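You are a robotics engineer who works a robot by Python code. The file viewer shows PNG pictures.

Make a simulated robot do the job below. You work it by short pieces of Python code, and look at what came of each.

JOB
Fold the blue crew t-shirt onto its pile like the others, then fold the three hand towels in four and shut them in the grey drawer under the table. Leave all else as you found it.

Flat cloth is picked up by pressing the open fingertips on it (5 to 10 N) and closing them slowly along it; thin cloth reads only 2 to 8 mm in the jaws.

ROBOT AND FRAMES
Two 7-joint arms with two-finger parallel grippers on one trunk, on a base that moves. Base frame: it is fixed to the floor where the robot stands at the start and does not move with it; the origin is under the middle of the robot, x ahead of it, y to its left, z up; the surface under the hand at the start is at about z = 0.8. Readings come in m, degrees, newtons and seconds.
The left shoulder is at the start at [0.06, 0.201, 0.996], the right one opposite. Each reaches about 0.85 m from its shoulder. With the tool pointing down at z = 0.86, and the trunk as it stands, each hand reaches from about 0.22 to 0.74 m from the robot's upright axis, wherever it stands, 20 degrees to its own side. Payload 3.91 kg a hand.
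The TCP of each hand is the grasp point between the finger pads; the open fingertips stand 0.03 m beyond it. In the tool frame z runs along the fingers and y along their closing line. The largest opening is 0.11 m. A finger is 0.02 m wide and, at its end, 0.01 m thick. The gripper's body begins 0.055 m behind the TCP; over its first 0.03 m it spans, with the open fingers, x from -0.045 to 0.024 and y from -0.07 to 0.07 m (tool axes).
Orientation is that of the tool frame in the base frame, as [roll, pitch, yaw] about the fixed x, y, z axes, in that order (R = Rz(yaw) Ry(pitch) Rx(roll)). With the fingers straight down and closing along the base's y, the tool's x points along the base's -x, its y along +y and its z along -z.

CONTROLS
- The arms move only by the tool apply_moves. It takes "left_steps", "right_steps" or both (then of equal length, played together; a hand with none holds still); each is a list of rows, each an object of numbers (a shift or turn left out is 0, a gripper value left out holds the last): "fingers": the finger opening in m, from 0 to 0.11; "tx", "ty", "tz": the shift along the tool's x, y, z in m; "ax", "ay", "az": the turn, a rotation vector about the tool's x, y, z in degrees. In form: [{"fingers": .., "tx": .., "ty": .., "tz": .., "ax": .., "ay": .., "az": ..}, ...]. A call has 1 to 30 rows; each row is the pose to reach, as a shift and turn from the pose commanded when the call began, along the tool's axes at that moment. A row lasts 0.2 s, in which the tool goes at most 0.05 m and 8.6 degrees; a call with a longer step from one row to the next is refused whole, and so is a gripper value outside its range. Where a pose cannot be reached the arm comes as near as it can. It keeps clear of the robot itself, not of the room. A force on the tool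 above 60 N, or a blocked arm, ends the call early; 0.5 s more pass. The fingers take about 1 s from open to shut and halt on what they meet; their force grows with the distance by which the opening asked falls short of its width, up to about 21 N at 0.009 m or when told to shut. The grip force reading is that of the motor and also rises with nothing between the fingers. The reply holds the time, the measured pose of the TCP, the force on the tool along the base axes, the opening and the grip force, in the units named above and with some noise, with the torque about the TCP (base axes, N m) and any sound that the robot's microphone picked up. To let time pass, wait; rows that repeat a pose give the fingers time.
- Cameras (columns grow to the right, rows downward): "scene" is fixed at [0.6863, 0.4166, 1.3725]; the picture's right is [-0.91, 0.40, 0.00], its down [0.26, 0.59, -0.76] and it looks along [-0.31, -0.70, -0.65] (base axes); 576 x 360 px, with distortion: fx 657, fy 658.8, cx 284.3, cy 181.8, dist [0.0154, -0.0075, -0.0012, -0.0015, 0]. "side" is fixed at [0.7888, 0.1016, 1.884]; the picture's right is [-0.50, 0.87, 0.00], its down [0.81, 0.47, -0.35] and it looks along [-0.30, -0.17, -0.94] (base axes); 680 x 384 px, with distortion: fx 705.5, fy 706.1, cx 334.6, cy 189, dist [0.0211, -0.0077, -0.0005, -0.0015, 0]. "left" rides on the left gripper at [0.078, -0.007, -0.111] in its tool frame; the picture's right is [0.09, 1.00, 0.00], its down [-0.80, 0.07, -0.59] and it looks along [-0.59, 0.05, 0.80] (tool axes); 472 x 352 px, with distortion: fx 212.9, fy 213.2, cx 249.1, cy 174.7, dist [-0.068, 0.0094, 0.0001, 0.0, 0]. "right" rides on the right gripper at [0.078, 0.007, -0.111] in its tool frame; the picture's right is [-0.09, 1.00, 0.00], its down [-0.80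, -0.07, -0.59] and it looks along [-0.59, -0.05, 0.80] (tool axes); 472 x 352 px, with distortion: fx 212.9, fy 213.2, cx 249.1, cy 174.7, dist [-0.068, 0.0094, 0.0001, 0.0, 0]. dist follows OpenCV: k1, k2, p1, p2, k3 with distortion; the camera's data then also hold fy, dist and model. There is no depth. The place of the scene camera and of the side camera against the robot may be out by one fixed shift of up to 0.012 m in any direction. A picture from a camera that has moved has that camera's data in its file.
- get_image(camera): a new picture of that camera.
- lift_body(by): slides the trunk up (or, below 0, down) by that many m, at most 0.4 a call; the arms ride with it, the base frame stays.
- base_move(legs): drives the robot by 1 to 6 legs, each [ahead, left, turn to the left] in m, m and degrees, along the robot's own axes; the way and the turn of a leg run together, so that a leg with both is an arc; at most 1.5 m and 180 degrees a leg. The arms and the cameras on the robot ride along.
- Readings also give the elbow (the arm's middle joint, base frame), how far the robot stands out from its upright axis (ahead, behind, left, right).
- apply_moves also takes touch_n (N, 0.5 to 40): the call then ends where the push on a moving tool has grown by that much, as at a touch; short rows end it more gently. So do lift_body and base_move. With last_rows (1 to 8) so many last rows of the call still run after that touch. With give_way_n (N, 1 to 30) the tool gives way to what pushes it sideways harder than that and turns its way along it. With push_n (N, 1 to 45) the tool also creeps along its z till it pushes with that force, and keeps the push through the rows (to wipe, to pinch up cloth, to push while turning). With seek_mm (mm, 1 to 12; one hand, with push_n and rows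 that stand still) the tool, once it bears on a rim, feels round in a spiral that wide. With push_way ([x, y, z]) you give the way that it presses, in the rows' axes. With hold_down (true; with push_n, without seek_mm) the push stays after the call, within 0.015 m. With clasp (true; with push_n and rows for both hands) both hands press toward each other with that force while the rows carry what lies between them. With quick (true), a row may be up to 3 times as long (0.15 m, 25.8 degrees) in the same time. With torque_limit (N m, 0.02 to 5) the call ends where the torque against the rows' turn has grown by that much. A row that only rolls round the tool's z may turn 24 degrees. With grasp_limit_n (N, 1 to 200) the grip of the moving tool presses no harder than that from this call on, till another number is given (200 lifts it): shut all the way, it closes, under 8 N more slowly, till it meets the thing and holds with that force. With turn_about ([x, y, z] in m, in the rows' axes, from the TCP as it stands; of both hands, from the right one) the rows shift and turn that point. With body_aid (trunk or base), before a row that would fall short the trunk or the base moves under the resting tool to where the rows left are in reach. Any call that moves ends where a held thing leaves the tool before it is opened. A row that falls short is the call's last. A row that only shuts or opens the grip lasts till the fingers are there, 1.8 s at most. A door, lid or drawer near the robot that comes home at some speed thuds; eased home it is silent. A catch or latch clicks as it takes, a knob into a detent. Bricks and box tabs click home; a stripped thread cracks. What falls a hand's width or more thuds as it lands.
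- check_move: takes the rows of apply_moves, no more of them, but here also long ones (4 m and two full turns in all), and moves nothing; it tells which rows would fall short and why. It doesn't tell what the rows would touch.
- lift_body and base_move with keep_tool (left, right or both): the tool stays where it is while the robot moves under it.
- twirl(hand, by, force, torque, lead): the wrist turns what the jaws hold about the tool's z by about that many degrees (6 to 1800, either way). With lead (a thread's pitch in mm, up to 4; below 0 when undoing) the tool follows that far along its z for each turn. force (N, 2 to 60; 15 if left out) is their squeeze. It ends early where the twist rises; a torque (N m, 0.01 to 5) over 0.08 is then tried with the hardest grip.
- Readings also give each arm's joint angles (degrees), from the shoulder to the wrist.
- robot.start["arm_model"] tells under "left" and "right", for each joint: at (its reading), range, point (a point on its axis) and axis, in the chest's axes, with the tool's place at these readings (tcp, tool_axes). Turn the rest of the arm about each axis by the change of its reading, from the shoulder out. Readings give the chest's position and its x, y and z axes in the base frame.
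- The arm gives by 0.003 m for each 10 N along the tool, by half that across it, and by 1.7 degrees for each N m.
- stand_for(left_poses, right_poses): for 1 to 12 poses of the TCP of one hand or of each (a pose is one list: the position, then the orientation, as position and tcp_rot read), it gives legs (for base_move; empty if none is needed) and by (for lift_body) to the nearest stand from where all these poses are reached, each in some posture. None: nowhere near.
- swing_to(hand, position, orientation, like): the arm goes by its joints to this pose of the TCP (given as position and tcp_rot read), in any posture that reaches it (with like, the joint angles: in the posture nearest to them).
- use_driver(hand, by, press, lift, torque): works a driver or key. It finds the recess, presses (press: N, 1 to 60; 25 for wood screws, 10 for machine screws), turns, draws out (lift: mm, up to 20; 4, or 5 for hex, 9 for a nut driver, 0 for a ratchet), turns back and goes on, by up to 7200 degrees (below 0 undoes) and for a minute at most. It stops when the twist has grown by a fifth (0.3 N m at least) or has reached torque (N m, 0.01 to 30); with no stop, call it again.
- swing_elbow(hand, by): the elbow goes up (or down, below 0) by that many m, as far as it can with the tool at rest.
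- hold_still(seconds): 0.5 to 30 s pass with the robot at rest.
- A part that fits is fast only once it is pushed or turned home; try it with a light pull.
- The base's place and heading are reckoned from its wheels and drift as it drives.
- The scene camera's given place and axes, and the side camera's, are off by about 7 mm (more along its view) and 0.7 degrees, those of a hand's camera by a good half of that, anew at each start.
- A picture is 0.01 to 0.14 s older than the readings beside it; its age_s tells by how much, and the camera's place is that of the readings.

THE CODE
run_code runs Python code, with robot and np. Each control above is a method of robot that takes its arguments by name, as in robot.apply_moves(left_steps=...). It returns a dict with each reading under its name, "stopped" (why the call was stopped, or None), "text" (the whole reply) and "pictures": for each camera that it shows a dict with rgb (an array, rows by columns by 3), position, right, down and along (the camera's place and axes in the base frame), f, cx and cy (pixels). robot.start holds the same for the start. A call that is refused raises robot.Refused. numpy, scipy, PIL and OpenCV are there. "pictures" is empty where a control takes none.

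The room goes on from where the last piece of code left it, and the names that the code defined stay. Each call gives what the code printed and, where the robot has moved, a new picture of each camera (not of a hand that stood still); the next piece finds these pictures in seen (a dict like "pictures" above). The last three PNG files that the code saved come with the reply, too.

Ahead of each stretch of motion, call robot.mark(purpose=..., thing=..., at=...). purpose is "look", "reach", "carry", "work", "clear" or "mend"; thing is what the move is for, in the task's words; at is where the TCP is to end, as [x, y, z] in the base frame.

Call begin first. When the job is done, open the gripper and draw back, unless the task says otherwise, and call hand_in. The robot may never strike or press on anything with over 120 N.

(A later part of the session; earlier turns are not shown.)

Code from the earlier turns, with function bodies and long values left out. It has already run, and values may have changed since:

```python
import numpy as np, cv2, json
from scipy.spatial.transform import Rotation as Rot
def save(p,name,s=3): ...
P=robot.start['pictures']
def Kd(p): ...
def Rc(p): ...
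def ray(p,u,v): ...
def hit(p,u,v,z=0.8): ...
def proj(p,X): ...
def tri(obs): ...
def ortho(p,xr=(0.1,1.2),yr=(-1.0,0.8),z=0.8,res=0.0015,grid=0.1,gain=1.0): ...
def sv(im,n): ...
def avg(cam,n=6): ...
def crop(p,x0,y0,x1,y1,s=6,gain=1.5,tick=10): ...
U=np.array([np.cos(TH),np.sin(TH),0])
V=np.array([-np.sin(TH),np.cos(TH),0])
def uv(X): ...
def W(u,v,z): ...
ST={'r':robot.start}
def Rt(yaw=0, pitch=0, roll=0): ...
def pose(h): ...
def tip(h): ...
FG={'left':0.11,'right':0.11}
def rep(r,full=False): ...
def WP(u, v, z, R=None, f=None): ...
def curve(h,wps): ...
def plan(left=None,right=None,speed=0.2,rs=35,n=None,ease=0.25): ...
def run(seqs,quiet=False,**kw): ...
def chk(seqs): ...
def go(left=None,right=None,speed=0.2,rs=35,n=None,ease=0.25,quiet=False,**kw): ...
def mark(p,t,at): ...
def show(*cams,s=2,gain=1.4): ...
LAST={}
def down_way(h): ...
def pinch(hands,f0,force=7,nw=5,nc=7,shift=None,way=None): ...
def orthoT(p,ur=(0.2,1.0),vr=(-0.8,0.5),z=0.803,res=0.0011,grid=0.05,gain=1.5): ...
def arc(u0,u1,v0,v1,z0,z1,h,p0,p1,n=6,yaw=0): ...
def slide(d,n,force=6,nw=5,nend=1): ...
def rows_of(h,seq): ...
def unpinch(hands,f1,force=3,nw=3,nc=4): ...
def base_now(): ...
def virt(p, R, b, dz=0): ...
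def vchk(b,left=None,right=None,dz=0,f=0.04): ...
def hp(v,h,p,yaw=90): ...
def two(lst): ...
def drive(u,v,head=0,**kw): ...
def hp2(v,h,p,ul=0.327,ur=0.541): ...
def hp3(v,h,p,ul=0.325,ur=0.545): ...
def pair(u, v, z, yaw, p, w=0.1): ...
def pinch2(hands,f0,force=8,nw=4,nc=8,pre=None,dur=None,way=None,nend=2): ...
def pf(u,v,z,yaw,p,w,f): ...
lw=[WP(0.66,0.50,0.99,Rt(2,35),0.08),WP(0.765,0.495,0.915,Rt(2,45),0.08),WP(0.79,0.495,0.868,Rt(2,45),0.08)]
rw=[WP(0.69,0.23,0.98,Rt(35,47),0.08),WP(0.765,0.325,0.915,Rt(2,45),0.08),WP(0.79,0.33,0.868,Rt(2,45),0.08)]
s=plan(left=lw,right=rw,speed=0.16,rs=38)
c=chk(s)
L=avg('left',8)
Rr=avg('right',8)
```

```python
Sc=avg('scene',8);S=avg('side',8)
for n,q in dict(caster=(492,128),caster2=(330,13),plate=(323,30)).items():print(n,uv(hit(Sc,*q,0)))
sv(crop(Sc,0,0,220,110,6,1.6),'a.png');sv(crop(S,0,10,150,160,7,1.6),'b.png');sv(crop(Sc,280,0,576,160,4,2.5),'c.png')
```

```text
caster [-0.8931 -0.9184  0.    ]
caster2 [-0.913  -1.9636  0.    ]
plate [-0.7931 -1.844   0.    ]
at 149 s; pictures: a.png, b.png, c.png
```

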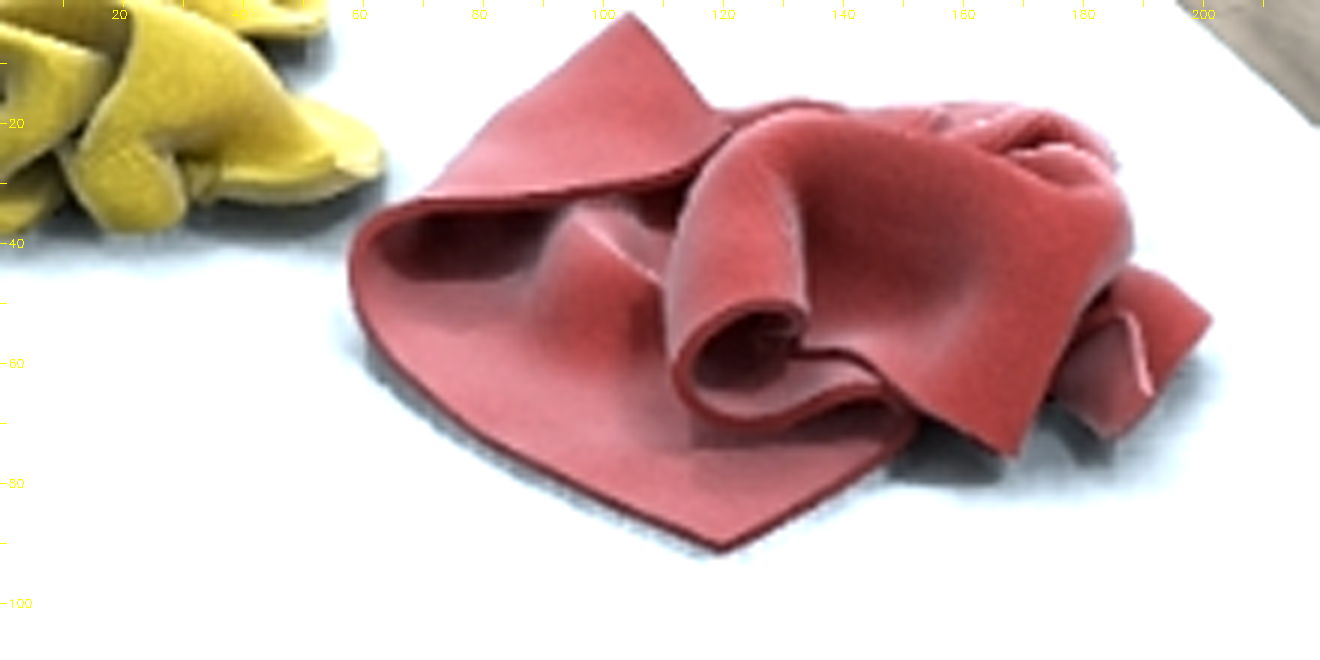

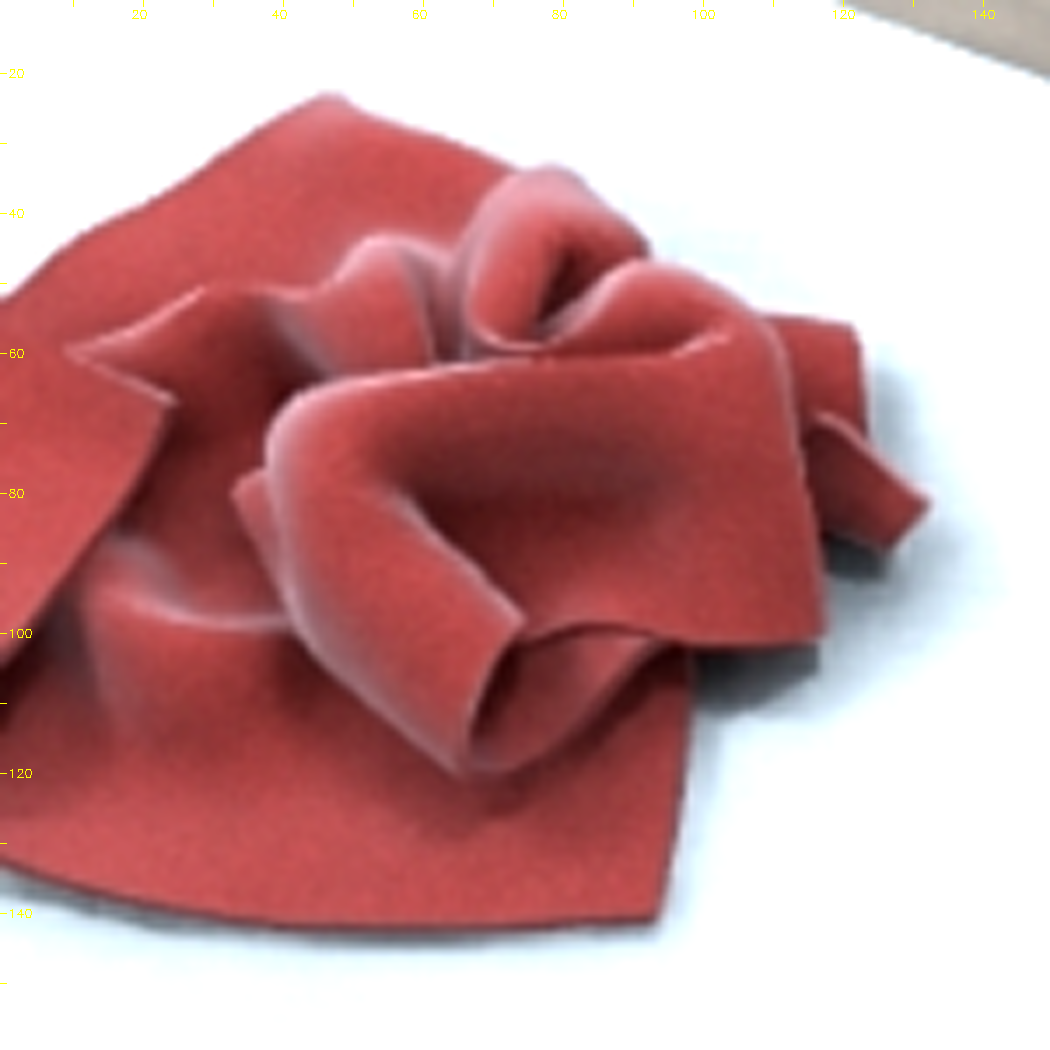

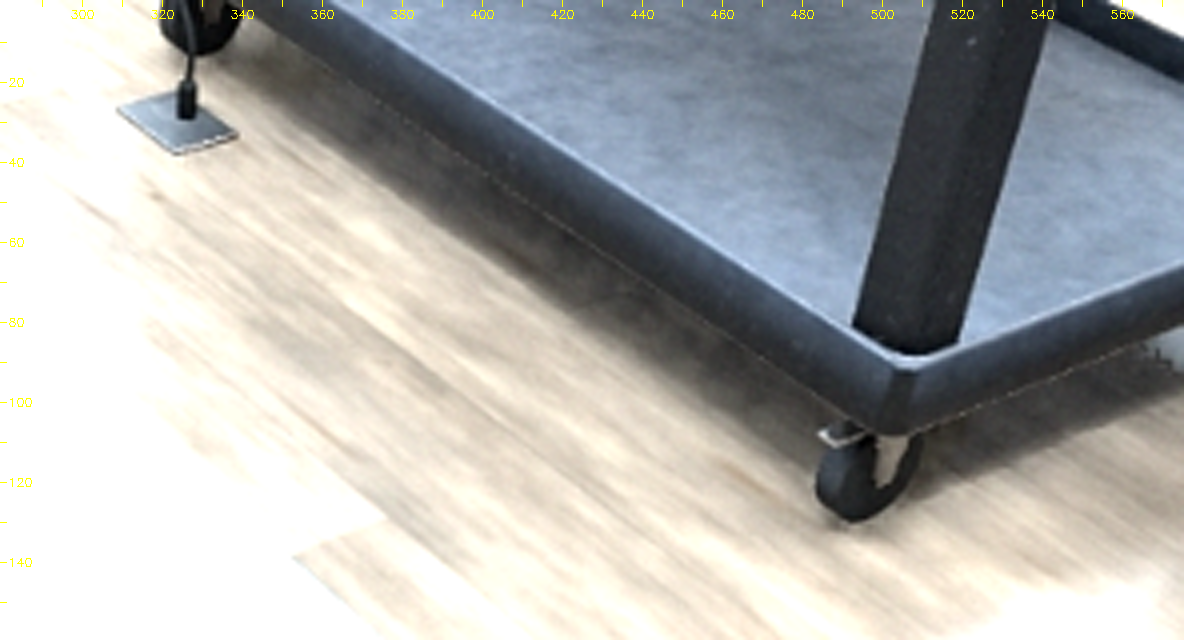

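```python
mark('look','grey drawer under the table',W(0.07,-0.3,0.89))
s=plan(right=[WP(0.42,0.0,1.05,Rt(-12,24),0.09),WP(0.25,-0.22,0.97,Rt(-26,28),0.10),WP(0.08,-0.31,0.86,Rt(-35,30),0.11)],speed=0.22,rs=38);c=chk(s)
if 'short' not in c['text']:
    r=run(s);D1=avg('right',8)
    sv(crop(D1,0,0,472,260,3,2.0,20),'a.png')
```

```text
21 rows: every row is in reach
t=153.8 stopped=None
  l tip uv [0.4923 0.5456 1.0291] F [-0.5, -0.6, 0.2] open 0.0895 grip 0.1 q [11.2, 13.2, 13.5, 111.9, 142.4, -40.5, -153.3]
  r tip uv [ 0.0822 -0.3109  0.8606] F [-0.4, -0.2, -0.2] open 0.1085 grip 0.0 q [-36.2, -32.4, -130.7, 114.7, 36.2, 16.2, -108.5]
   right joints allow a turn about the tool's z of: [300.0, -160.0]
at 154 s; pictures: scene, right, side, a.png
```

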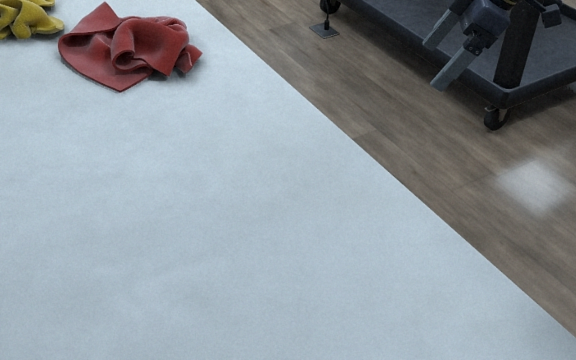

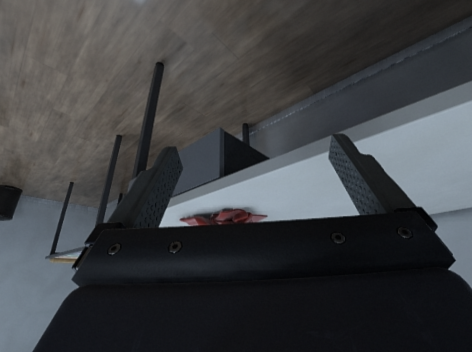

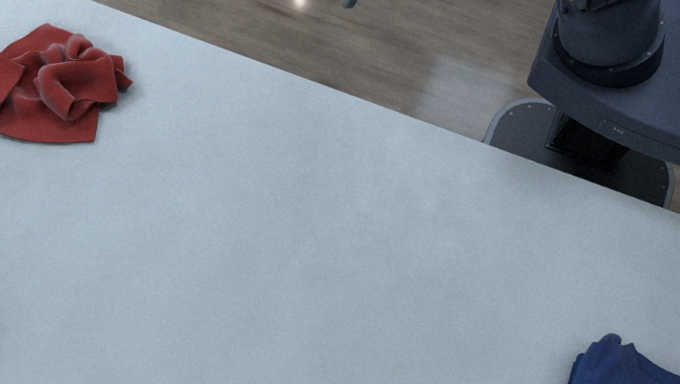

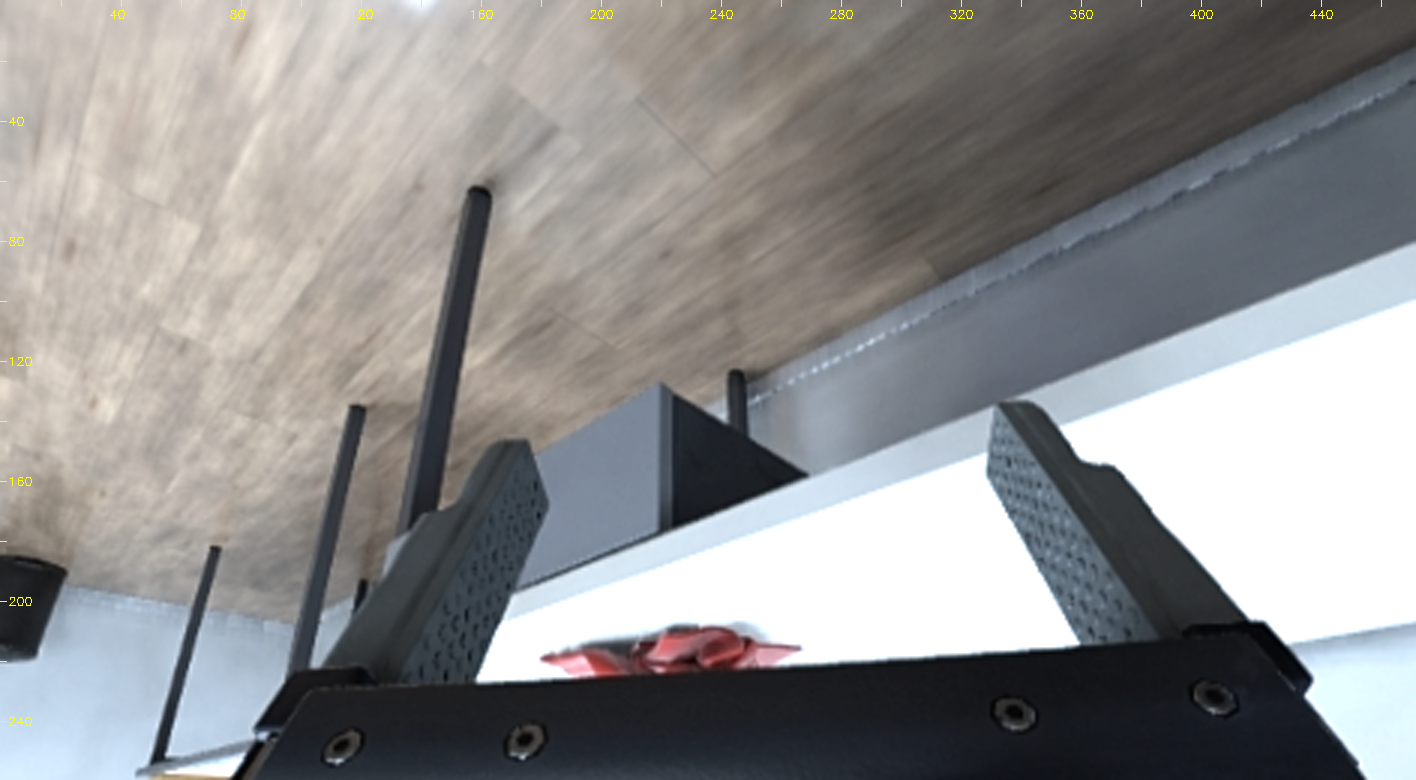

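```python
def hitu(p,a,b,u):
    r=ray(p,a,b);o=np.array(p['position']);return o+r*(u-o@U)/(r@U)
for q in[(220,127),(220,177),(128.5,180),(172,195)]:print(q,uv(hitu(D1,*q,0.25)))
print('leg',uv(hit(D1,159,63,0)),uv(hit(D1,245,124,0)))
mark('reach','red hand towel',W(0.42,-0.58,0.9))
r=drive(0.012,-0.25)
D2=avg('right',8);sv(crop(D2,0,0,472,260,3,2.0,20),'a.png')
```

```text
(220, 127) [ 0.25   -0.5206  0.6456]
(220, 177) [ 0.25   -0.5184  0.771 ]
(128.5, 180) [ 0.25   -1.0057  0.6348]
(172, 195) [ 0.25   -0.6943  0.7672]
leg [ 0.2726 -0.9969  0.    ] [ 0.9465 -1.003   0.    ]
t=157.3 stopped=None
  l tip uv [ 0.4867 -0.0136  1.0293] F [-0.4, -0.3, 0.5] open 0.0895 grip 0.0 q [11.1, 13.2, 13.5, 111.8, 142.4, -40.5, -153.3]
  r tip uv [ 0.0883 -0.8758  0.8597] F [-0.2, -0.5, -0.3] open 0.1085 grip 0.1 q [-36.2, -32.5, -130.8, 114.6, 36.2, 16.2, -108.6]
  base uv [ 0.0116 -0.267   0.    ] head 0.4999999999999991
at 157 s; pictures: scene, right, left, side, a.png
```

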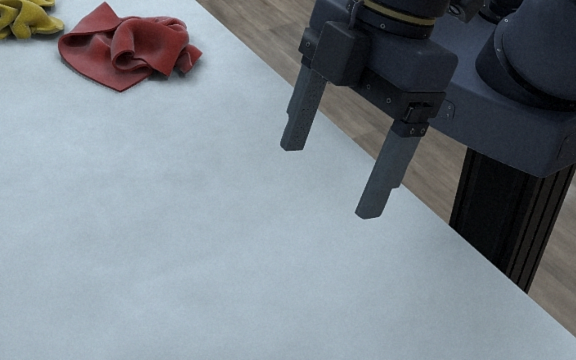

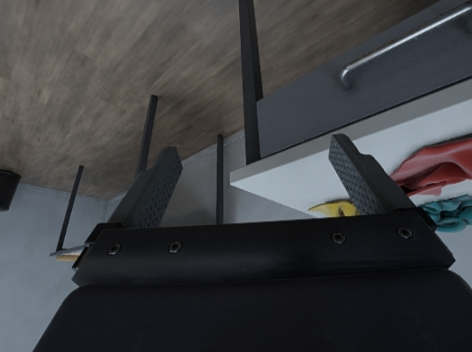

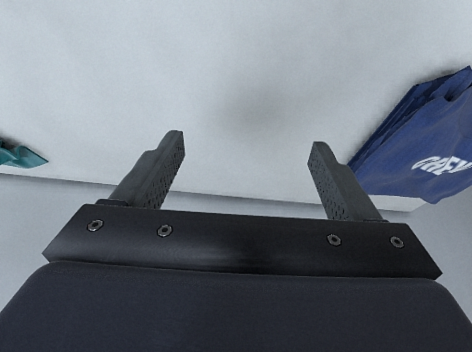

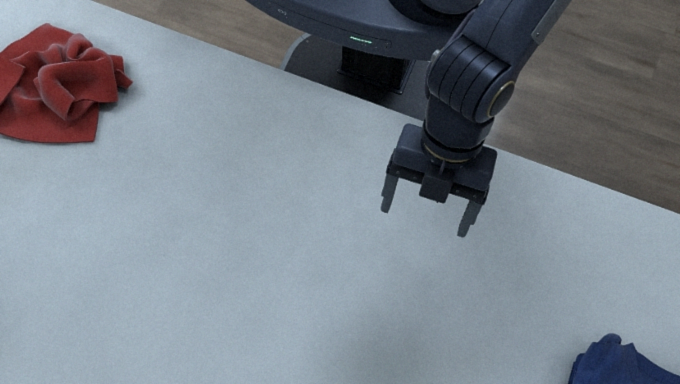

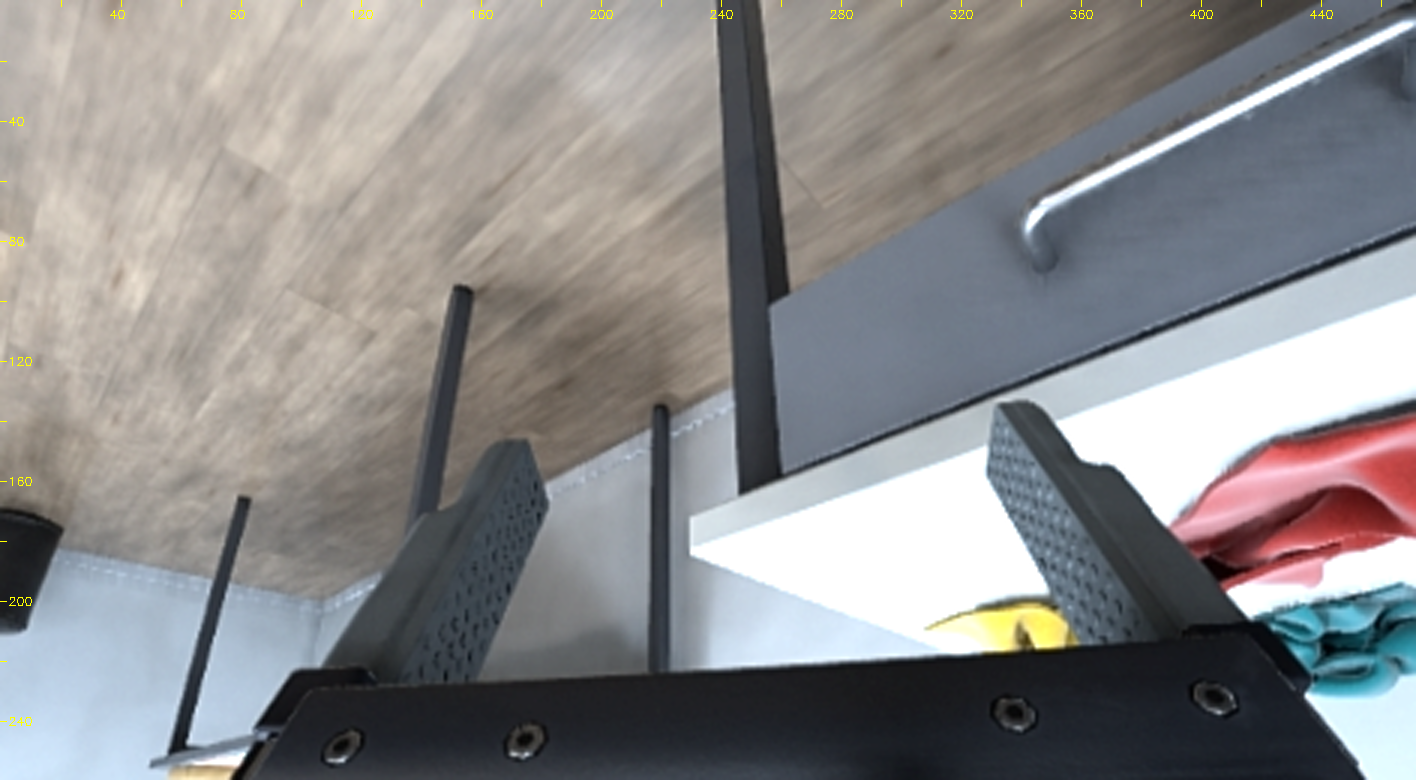

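```python
for q in[(256,102),(260.5,157),(348,86),(471,28),(230,171.5)]:print(q,uv(hitu(D2,*q,0.252)))
print('bar',uv(hitu(D2,344,70,0.22)),uv(hitu(D2,471,4,0.22)),'tablecorner',uv(hit(D2,230,184,0.8)))
Sc=avg('scene',8);S=avg('side',8)
def fingertips(h):
    p,R=pose(h);o=ST['r'][h+'_opening'];return [p+0.03*R[:,2]+s*(o/2+0.005)*R[:,1] for s in(-1,1)]
def draw(p,pts,x0,y0,x1,y1,s=5,gain=1.6):
    im=crop(p,x0,y0,x1,y1,s,gain)
    for X in pts:
        a,b=proj(p,X);cv2.drawMarker(im,(int((a-x0+.5)*s),int((b-y0+.5)*s)),(0,255,0),0,14,1)
    return im
ft=fingertips('left');print([proj(Sc,x) for x in ft],[proj(S,x) for x in ft])
sv(draw(Sc,ft,260,110,410,240,6),'a.png');sv(draw(S,ft,360,170,490,260,7),'b.png')
for k,(a,b) in dict(A=((93.5,141),(119.5,91)),B=((117,100),(167,75.5)),C=((24.5,66.5),(104,2)),D=((121.5,56.5),(201,53)),E=((132,81.5),(190.5,65)),loop=((74.5,99),(133,53))).items():
    X,e=tri([(S,*a),(Sc,*b)]);print(k,uv(X),e[0])
```

```text
(256, 102) [ 0.252  -0.974   0.6416]
(260.5, 157) [ 0.252  -0.9734  0.7666]
(348, 86) [ 0.252  -0.81    0.7086]
(471, 28) [ 0.252  -0.6655  0.7088]
(230, 171.5) [ 0.252  -1.0461  0.7712]
bar [ 0.22   -0.8062  0.7075] [ 0.22   -0.6682  0.7061] tablecorner [ 0.2463 -1.0411  0.8   ]
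[(array(294.7616), array(142.1714)), (array(369.7266), array(205.8847))] [(array(382.8043), array(197.8988)), (array(457.5114), array(221.8075))]
A [ 0.5002 -0.5551  0.8165] 0.0013203536879632693
B [ 0.4202 -0.5537  0.8198] 0.0009150169793697997
C [ 0.4611 -0.6675  0.9108] 0.004711938436170407
D [ 0.3446 -0.5845  0.8233] 0.0008787494281431383
E [ 0.3848 -0.5391  0.8352] 0.001464235941105487
loop [ 0.4533 -0.606   0.8445] 0.0013151075660618721
at 157 s; pictures: a.png, b.png
```

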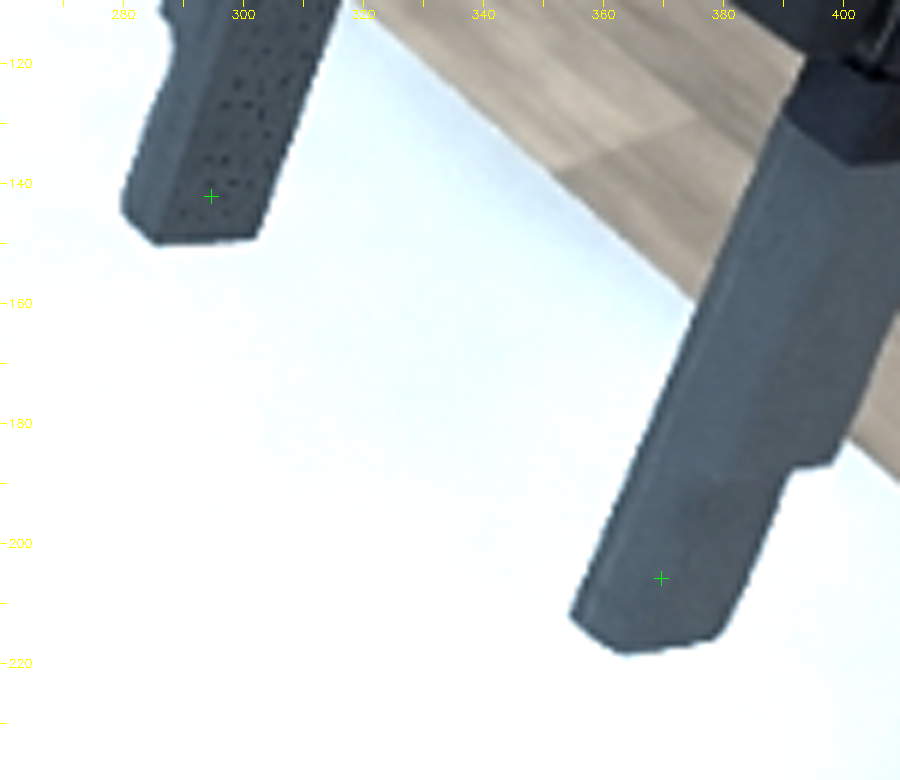

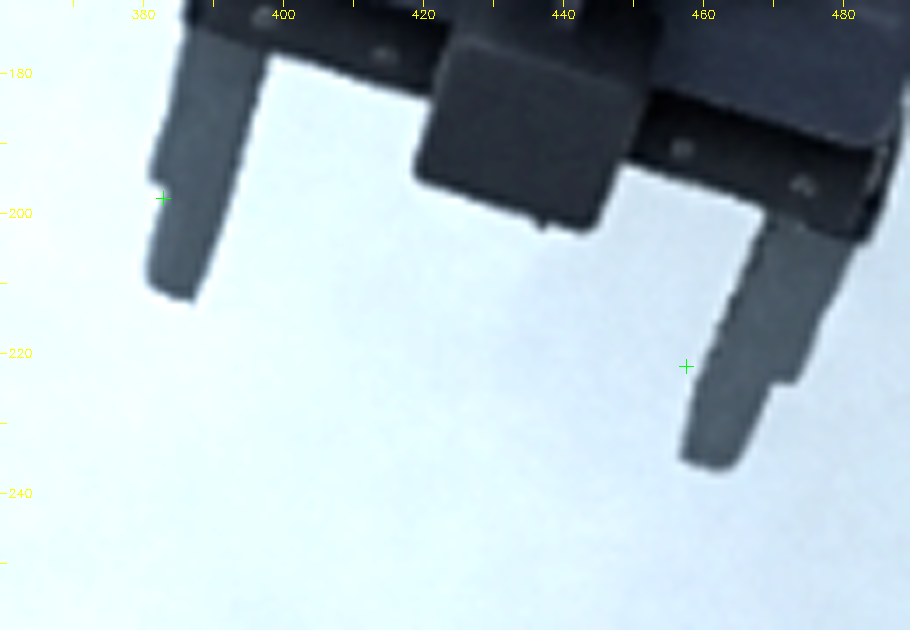

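```python
from scipy.optimize import least_squares
CAL={}
def fix(p,x):
    q=dict(p);M=Rot.from_rotvec(x[3:]).as_matrix();q['position']=np.array(p['position'])+x[:3]
    for k in('right','down','along'):q[k]=M@np.array(p[k])
    return q
obs={'side':[(W(0.375,-0.499,0.803),162.5,99.3),(W(0.372,-0.085,0.803),389,183.5),(W(0.543,0.205,0.803),527.5,350.5),(W(0.683,-0.4997,0.803),72,262.5),(ft[0],386.5,204.5),(ft[1],463,229)],
     'scene':[(W(0.375,-0.499,0.803),204,93),(W(0.372,-0.085,0.803),364,261),(W(0.683,-0.4997,0.803),3.5,154),(ft[0],291,145),(ft[1],367.5,211.5)]}
for c in obs:
    def res(x):
        q=fix(P[c],x);return np.r_[np.concatenate([np.array(proj(q,X))-[a,b] for X,a,b in obs[c]])/1.5,x[:3]/0.01,x[3:]/0.012]
    o=least_squares(res,np.zeros(6));CAL[c]=o.x;print(c,o.x,(res(o.x)[:-6]*1.5).round(1))
_avg=avg
def avg(cam,n=6):
    p=_avg(cam,n);return fix(p,CAL[cam]) if cam in CAL else p
Sc=avg('scene',8);S=avg('side',8)
for k,(a,b) in dict(A=((93.5,141),(119.5,91)),B=((117,100),(167,75.5)),C=((24.5,66.5),(122,20)),D=((121.5,56.5),(201,53)),loop=((74.5,99),(133,53)),Be1=((100,101),(152,68)),Be2=((113,75),(178,52))).items():
    X,e=tri([(S,*a),(Sc,*b)]);print(k,uv(X),e[0])
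sv(orthoT(S,(0.28,0.6),(-0.8,-0.48),z=0.815,res=0.0004,grid=0.02,gain=1.5),'a.png')
```

```text
side [ 0.0017 -0.0097 -0.0006  0.0008  0.0085 -0.0016] [ 0.   0.4  0.2  0.3  1.8 -0.6 -0.2 -1.2 -0.1  0.7 -1.7  0.2]
scene [-0.0044 -0.008  -0.0045  0.003   0.0102  0.0033] [ 0.8  0.4 -0.3 -1.3 -0.5  0.5  0.5  0.4 -0.4 -0. ]
A [ 0.4889 -0.5682  0.806 ] 2.6606551930903142e-06
B [ 0.4084 -0.5665  0.8106] 0.0004970063823030016
C [ 0.4216 -0.7219  0.8425] 0.0009294536390478497
D [ 0.3324 -0.5974  0.8149] 0.0007010744126356196
loop [ 0.4419 -0.6196  0.8347] 0.0002130747778477537
Be1 [ 0.4239 -0.588   0.8181] 0.0007736364432740543
Be2 [ 0.3794 -0.581   0.8379] 0.0007529912967809822
at 157 s; pictures: a.png
```

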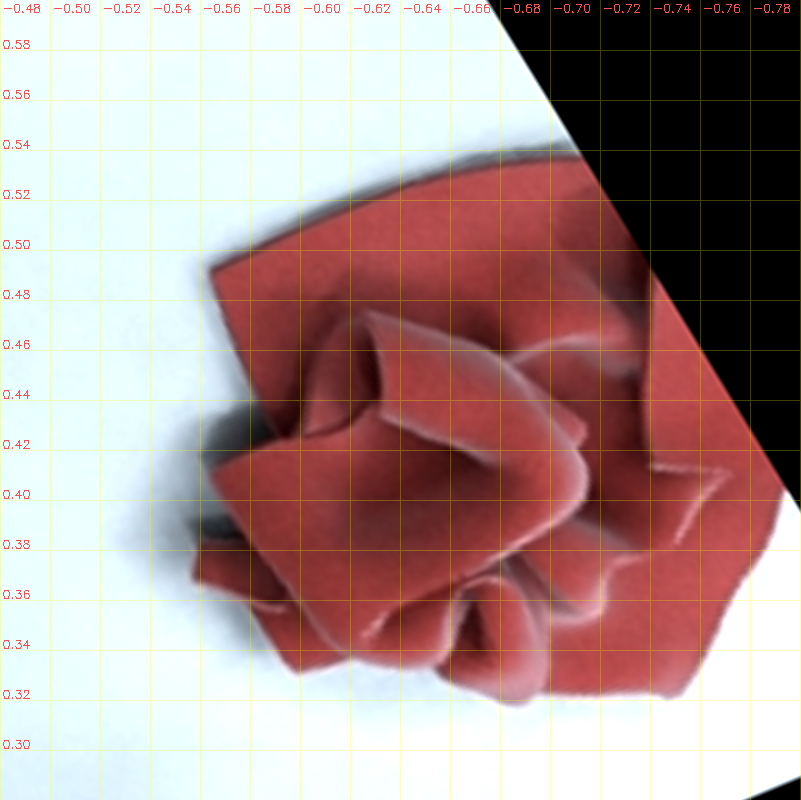

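```python
s=plan(right=[WP(0.15,-0.78,0.95,Rt(-55,26),0.08),WP(0.32,-0.60,0.94,Rt(-90,18),0.05),WP(0.405,-0.575,0.855,Rt(-103,15),0.042)],speed=0.22,rs=38);c=chk(s)
s2=plan(left=[WP(0.52,-0.36,0.93,Rt(-111,20),0.04)],speed=0.22,rs=38);c=chk(s2)
print(ST['r']['text'])
```

```text
14 rows: every row is in reach
18 rows: left hand would fall short: row 10, 11, 12, 13, 14, 15, 16, 17, 18 (row 10: joint 7 at its end (1 is at the shoulder); short by 0.01 m and 3.0 degrees; another posture of the arm reaches the last pose; with body_aid the robot looks for a place from which the rows are in reach)
time: 157.3
left_position: [0.474, 0.0497, 1.0575]
left_tcp_rot: [-180.0, 20.1, -168.9]
left_wrist_force: [-0.4, -0.3, 0.5]
left_wrist_torque: [0.03, -0.03, 0.01]
left_opening: 0.0895
left_finger_force: 0.0
left_joint angles: [11.1, 13.2, 13.5, 111.8, 142.4, -40.5, -153.3]
left_elbow: [0.14, 0.078, 1.41]
right_position: [0.1914, -0.8494, 0.8857]
right_tcp_rot: [179.9, 30.0, 153.6]
right_wrist_force: [-0.2, -0.5, -0.3]
right_wrist_torque: [0.05, -0.04, 0.05]
right_opening: 0.1085
right_finger_force: 0.1
right_joint angles: [-36.2, -32.5, -130.8, 114.6, 36.2, 16.2, -108.6]
right_elbow: [0.023, -0.674, 1.337]
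trunk travel left (down, up): [-0.551, 0.039]
robot x, y, heading: [0.0473, -0.263, 8.2]
stands out: [0.49, 0.29, 0.4, 0.66]
chest position: [0.0523, -0.2667, 1.1063]
chest axes: [[0.9899, 0.1416, -0.0004], [-0.1416, 0.9899, 0.0008], [0.0005, -0.0007, 1.0]]
at 157 s; pictures: scene, side
```

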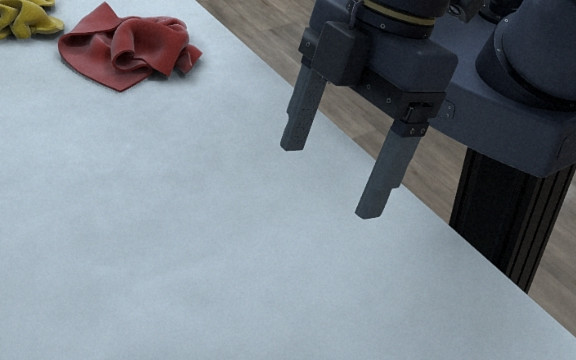

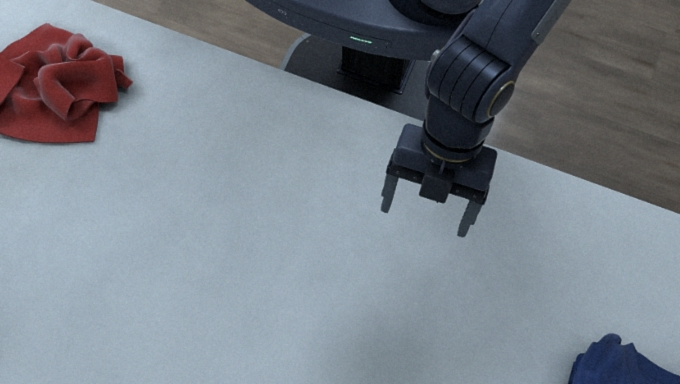

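```python
AM=robot.start['arm_model']
def fk(h,q):
    m=AM[h];R=np.eye(3);t=np.zeros(3);pts=[]
    for i in range(7):
        a=np.array(m['axis'][i]);a=a/np.linalg.norm(a);p=np.array(m['point'][i]);Ri=Rot.from_rotvec(a*np.radians(q[i]-m['at'][i])).as_matrix()
        pts.append(R@p+t);t=R@(p-Ri@p)+t;R=R@Ri
    C=np.array(ST['r']['chest axes']).T;o=np.array(ST['r']['chest position'])
    return o+C@(R@np.array(m['tcp'])+t),C@R@np.array(m['tool_axes']).T,[o+C@x for x in pts]
def ik(h,p,R,q0):
    lo,hi=np.array(AM[h]['range']).T
    def res(q):
        a,B,_=fk(h,q);return np.r_[(a-p)*1000,Rot.from_matrix(B.T@R).as_rotvec(degrees=True)*3,(q-q0)*0.01*np.array([1,1,2,1,1,1,0.3])]
    o=least_squares(res,np.clip(q0,lo+1,hi-1),bounds=(lo,hi));return o.x,np.linalg.norm(o.fun[:6])
print(fk('left',ST['r']['left_joint angles'])[0],pose('left')[0],fk('right',ST['r']['right_joint angles'])[0],pose('right')[0])
NOM={'left':np.array([-20,35,0,90,-15,55,20.]),'right':np.array([10,35,0,90,-15,55,-10.])}
def swing(h,wp,q0=None):
    p,R,f=wp;tc=p-0.03*R[:,2];q,e=ik(h,tc,R,NOM[h] if q0 is None else np.array(q0,float));print('like',q.round(),e)
    return rep(robot.swing_to(hand=h,position=[float(x) for x in tc],orientation=[float(x) for x in Rot.from_matrix(R).as_euler('xyz',degrees=True)],like=[float(x) for x in q]))
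for h,wp in(('right',WP(0.38,-0.58,1.0,Rt(-103,15))),('left',WP(0.52,-0.30,0.97,Rt(-111,20)))):
    q,e=ik(h,wp[0]-0.03*wp[1][:,2],wp[1],NOM[h]);print(h,q.round(),e)
    q1=np.array(ST['r'][h+'_joint angles'])
    for k in np.linspace(0,1,6):print('   ',uv(fk(h,q1+(q-q1)*k)[0]))
```

```text
[0.473  0.0498 1.0589] [0.474  0.0497 1.0575] [ 0.1902 -0.8496  0.8864] [ 0.1914 -0.8494  0.8857]
right [  1.  13.  -0. 116. -41.  61. 126.] 0.0023115916954675724
    [ 0.0747 -0.8674  0.8864]
    [ 0.1975 -0.8572  0.9865]
    [ 0.2881 -0.7901  1.0421]
    [ 0.3398 -0.7074  1.0531]
    [ 0.3641 -0.6344  1.0419]
    [ 0.3817 -0.5724  1.029 ]
left [-18.  50.   4.  77.  -2.  59. -88.] 0.0014234683099851168
    [ 0.4754 -0.0141  1.0589]
    [ 0.5894 -0.0513  1.1006]
    [ 0.6434 -0.151   1.1351]
    [ 0.6255 -0.2587  1.1237]
    [ 0.5679 -0.3131  1.0649]
    [ 0.5237 -0.2904  0.9982]
at 157 s; pictures: none, as the robot has not moved
```

```python
mark('reach','red hand towel: first corner',W(0.405,-0.575,0.87))
r=swing('right',WP(0.40,-0.57,0.95,Rt(-103,15)))
r=go(right=[WP(0.405,-0.575,0.86,Rt(-103,15),0.042)],speed=0.15)
show('right',s=3,gain=1.8)
```

```text
like [  1.  22.  -2. 116. -44.  54. 132.] 0.002730814519158846
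t=163.0 stopped=None
  l tip uv [ 0.4873 -0.0126  1.0287] F [-0.4, -0.5, 0.5] open 0.0895 grip 0.0 q [11.2, 13.0, 13.5, 111.9, 142.5, -40.5, -153.4]
  r tip uv [ 0.4    -0.5695  0.9496] F [-0.1, -0.3, -0.3] open 0.1085 grip 0.1 q [-0.2, 22.0, -3.2, 116.0, -43.6, 53.4, 131.5]
t=164.2 stopped=None
  l tip uv [ 0.4872 -0.0126  1.0288] F [-0.3, -0.4, 0.2] open 0.0895 grip 0.1 q [11.2, 13.0, 13.5, 112.0, 142.5, -40.5, -153.3]
  r tip uv [ 0.4049 -0.5753  0.8608] F [-0.1, -0.4, -0.1] open 0.0423 grip 0.1 q [1.2, 35.7, -9.0, 116.6, -52.1, 38.6, 140.2]
   right joints allow a turn about the tool's z of: [130.0, -330.0]
at 164 s; pictures: scene, right, side, a.png
```

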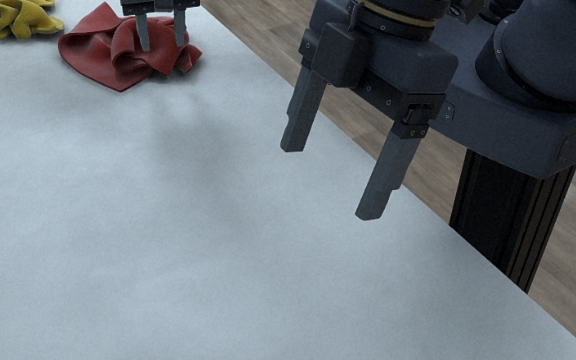

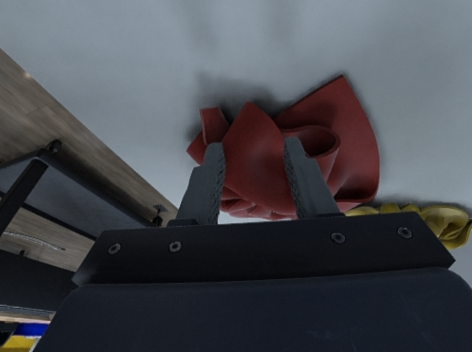

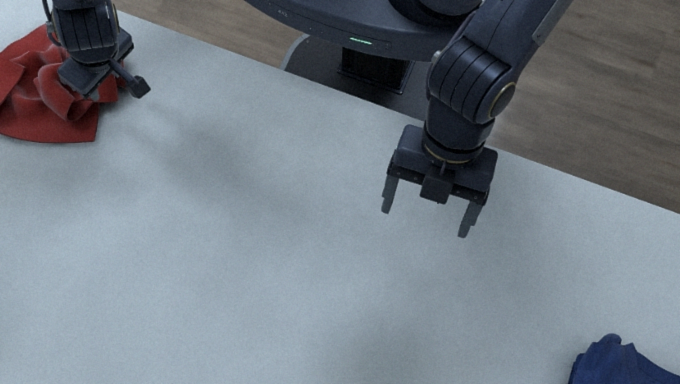

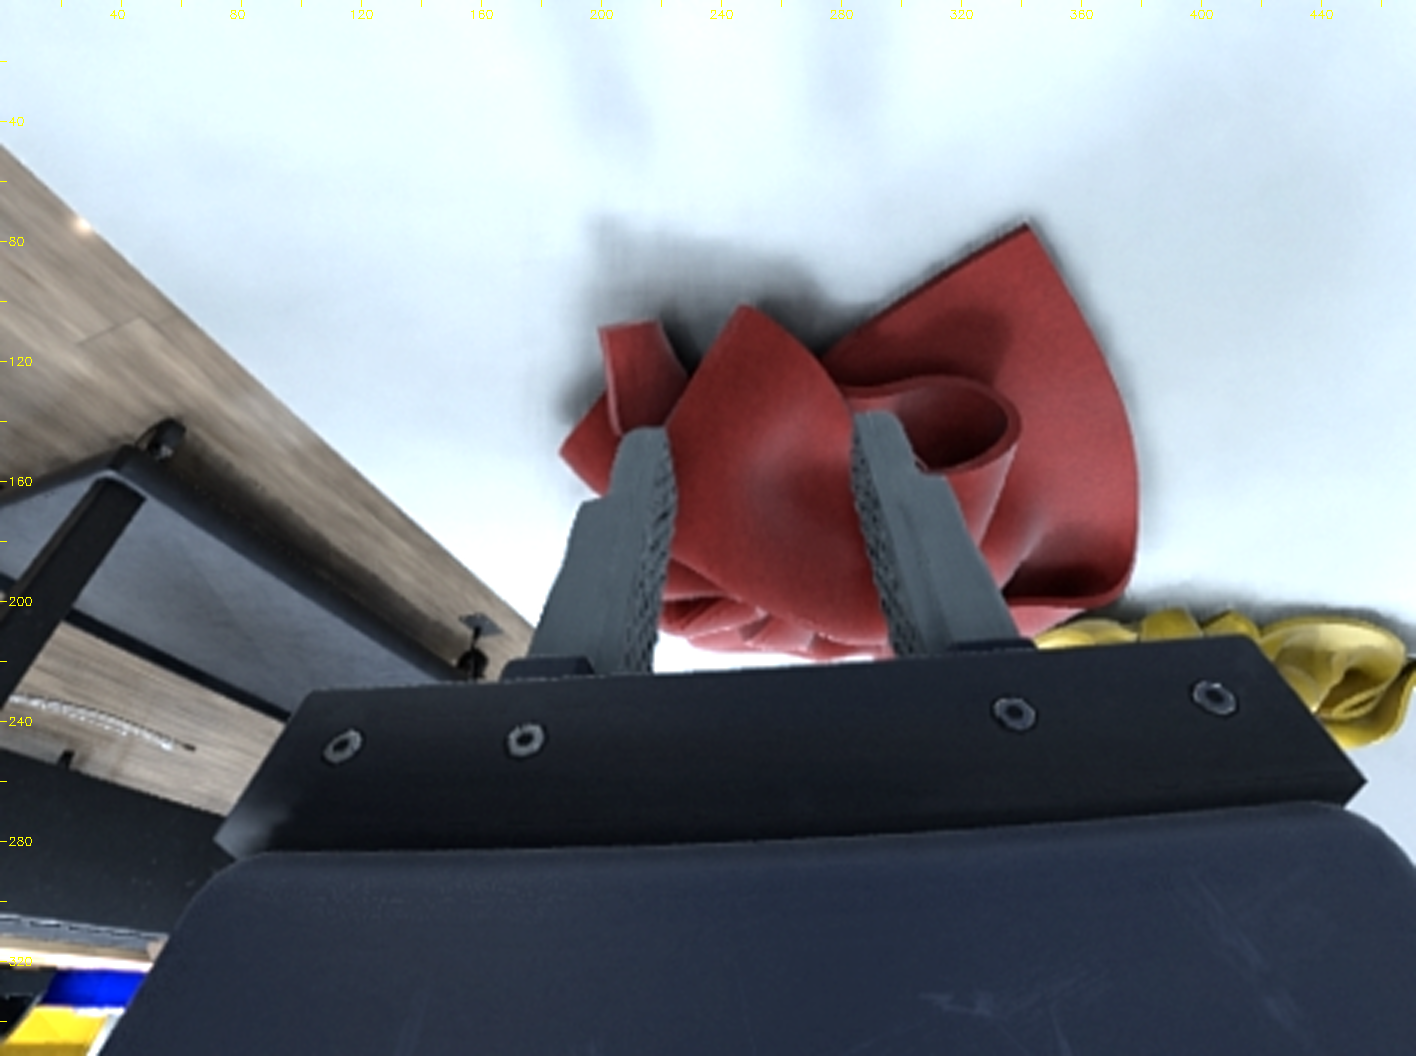

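```python
Rr=LAST['right']
B,e=tri([(Rr,247.5,101),(S,117,100),(Sc,167,75.5)]);A,e2=tri([(Rr,342,74.5),(S,93.5,141),(Sc,119.5,91)]);print(uv(B),e,uv(A),e2)
def dirv(yaw): a=np.radians(yaw);return np.cos(a)*U+np.sin(a)*V
g=uv(B+0.018*dirv(-103));print(g)
mark('reach','red hand towel: first corner',W(g[0],g[1],0.838))
r=go(right=[WP(g[0]+0.001,g[1]+0.008,0.825,Rt(-103,15),0.042),WP(g[0],g[1],0.809,Rt(-103,15),0.042)],speed=0.08)
def close(hands,n=4,f=0.0):
    st={h+'_steps':[dict(fingers=float(x)) for x in list(np.linspace(FG[h],f,n+1)[1:])+[f]] for h in hands}
    for h in hands:FG[h]=max(f,1e-4)
    return rep(robot.apply_moves(**st))
r=close(['right'],3)
show('right',s=3,gain=1.8)
```

```text
[ 0.4077 -0.5675  0.8098] [0.0007256681528163919, 0.0005965384150628118, 0.0007998148979812818] [ 0.4888 -0.5693  0.8058] [0.0012985928747450855, 0.0008977020810234297, 0.00044044110669787386]
[ 0.4036 -0.5851  0.8098]
t=165.4 stopped=None
  l tip uv [ 0.4873 -0.0126  1.0287] F [-0.4, -0.3, 0.3] open 0.0895 grip 0.1 q [11.2, 13.1, 13.5, 112.1, 142.4, -40.4, -153.2]
  r tip uv [ 0.4038 -0.5851  0.8085] F [0.0, 0.2, 0.8] open 0.0423 grip 0.7 q [3.1, 44.5, -12.2, 115.0, -58.4, 31.0, 146.4]
   right joints allow a turn about the tool's z of: [130.0, -330.0]
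t=176.6 stopped=None
  l tip uv [ 0.4874 -0.0126  1.0287] F [-0.4, -0.4, 0.3] open 0.0895 grip 0.0 q [11.2, 13.1, 13.5, 112.0, 142.4, -40.4, -153.2]
  r tip uv [ 0.4037 -0.5854  0.8087] F [0.0, 0.1, 0.2] open 0.0077 grip 8.8 q [3.2, 44.5, -12.1, 114.7, -57.9, 31.5, 145.8]
   right joints allow a turn about the tool's z of: [130.0, -330.0]
at 177 s; pictures: scene, right, side, a.png
```

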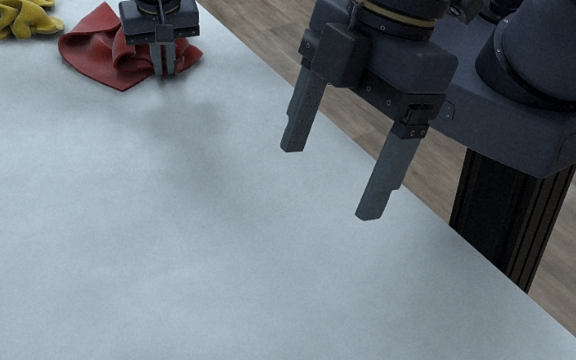

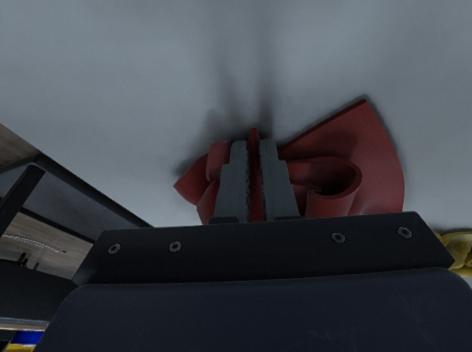

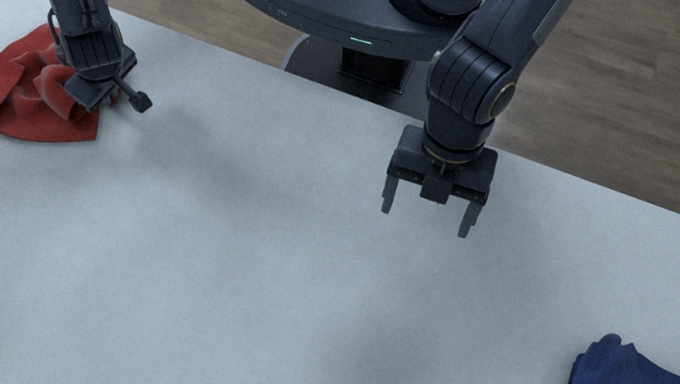

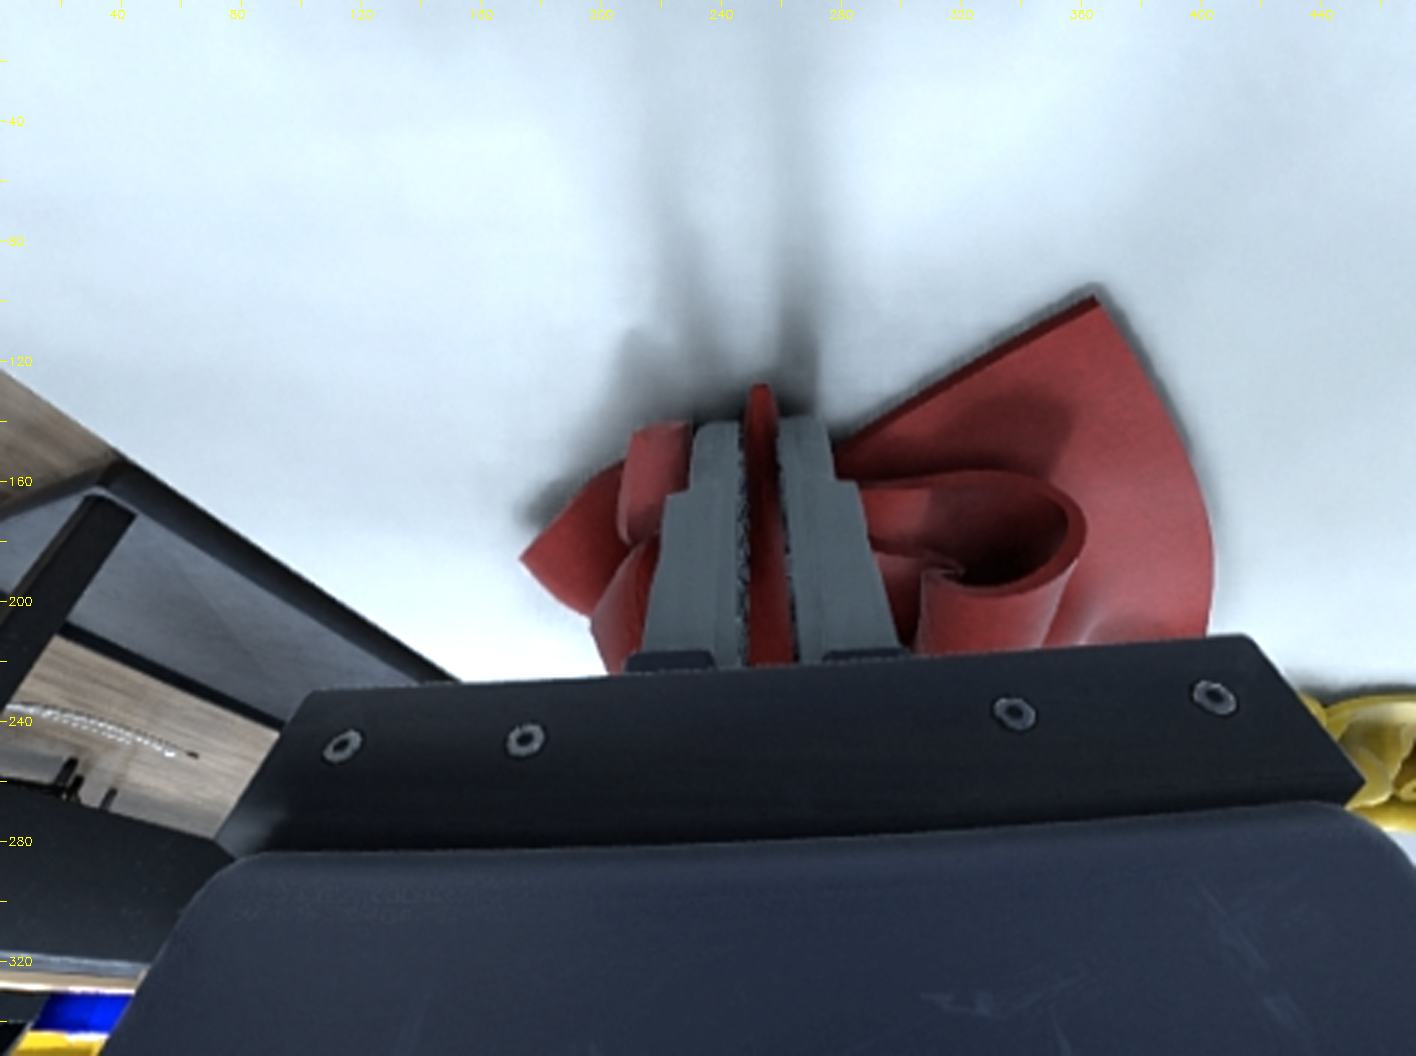

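```python
mark('work','red hand towel: draw first corner aside',W(0.31,-0.6,0.9))
r=go(right=[WP(0.39,-0.585,0.84,Rt(-95,14),0),WP(0.315,-0.615,0.87,Rt(-55,5),0)],speed=0.15,rs=38)
mark('reach','red hand towel: second corner',W(0.485,-0.58,0.86))
r=swing('left',WP(0.51,-0.47,0.93,Rt(-111,22)))
show('left','right',gain=1.8)
```

```text
t=178.7 stopped=None
  l tip uv [ 0.4876 -0.0128  1.0287] F [-0.3, -0.2, 0.3] open 0.0895 grip 0.1 q [11.2, 13.2, 13.5, 111.9, 142.4, -40.4, -153.2]
  r tip uv [ 0.3151 -0.6148  0.8689] F [0.0, -0.3, -0.3] open 0.0073 grip 7.8 q [25.4, 19.3, -3.7, 133.8, -58.3, 21.4, 79.8]
   right joints allow a turn about the tool's z of: [210.0, -260.0]
like [-31.  70.   6.  58.  -1.  58. -76.] 0.0030144786704229902
t=182.6 stopped=None
  l tip uv [ 0.5097 -0.4718  0.9298] F [-0.2, -0.4, -0.2] open 0.0895 grip 0.0 q [-31.2, 69.3, 7.1, 58.6, -2.2, 58.6, -74.6]
  r tip uv [ 0.3151 -0.616   0.8691] F [-0.1, -0.2, -0.1] open 0.0073 grip 7.6 q [25.5, 19.0, -3.6, 133.9, -58.0, 21.7, 79.6]
at 183 s; pictures: scene, right, left, side, a.png, b.png
```

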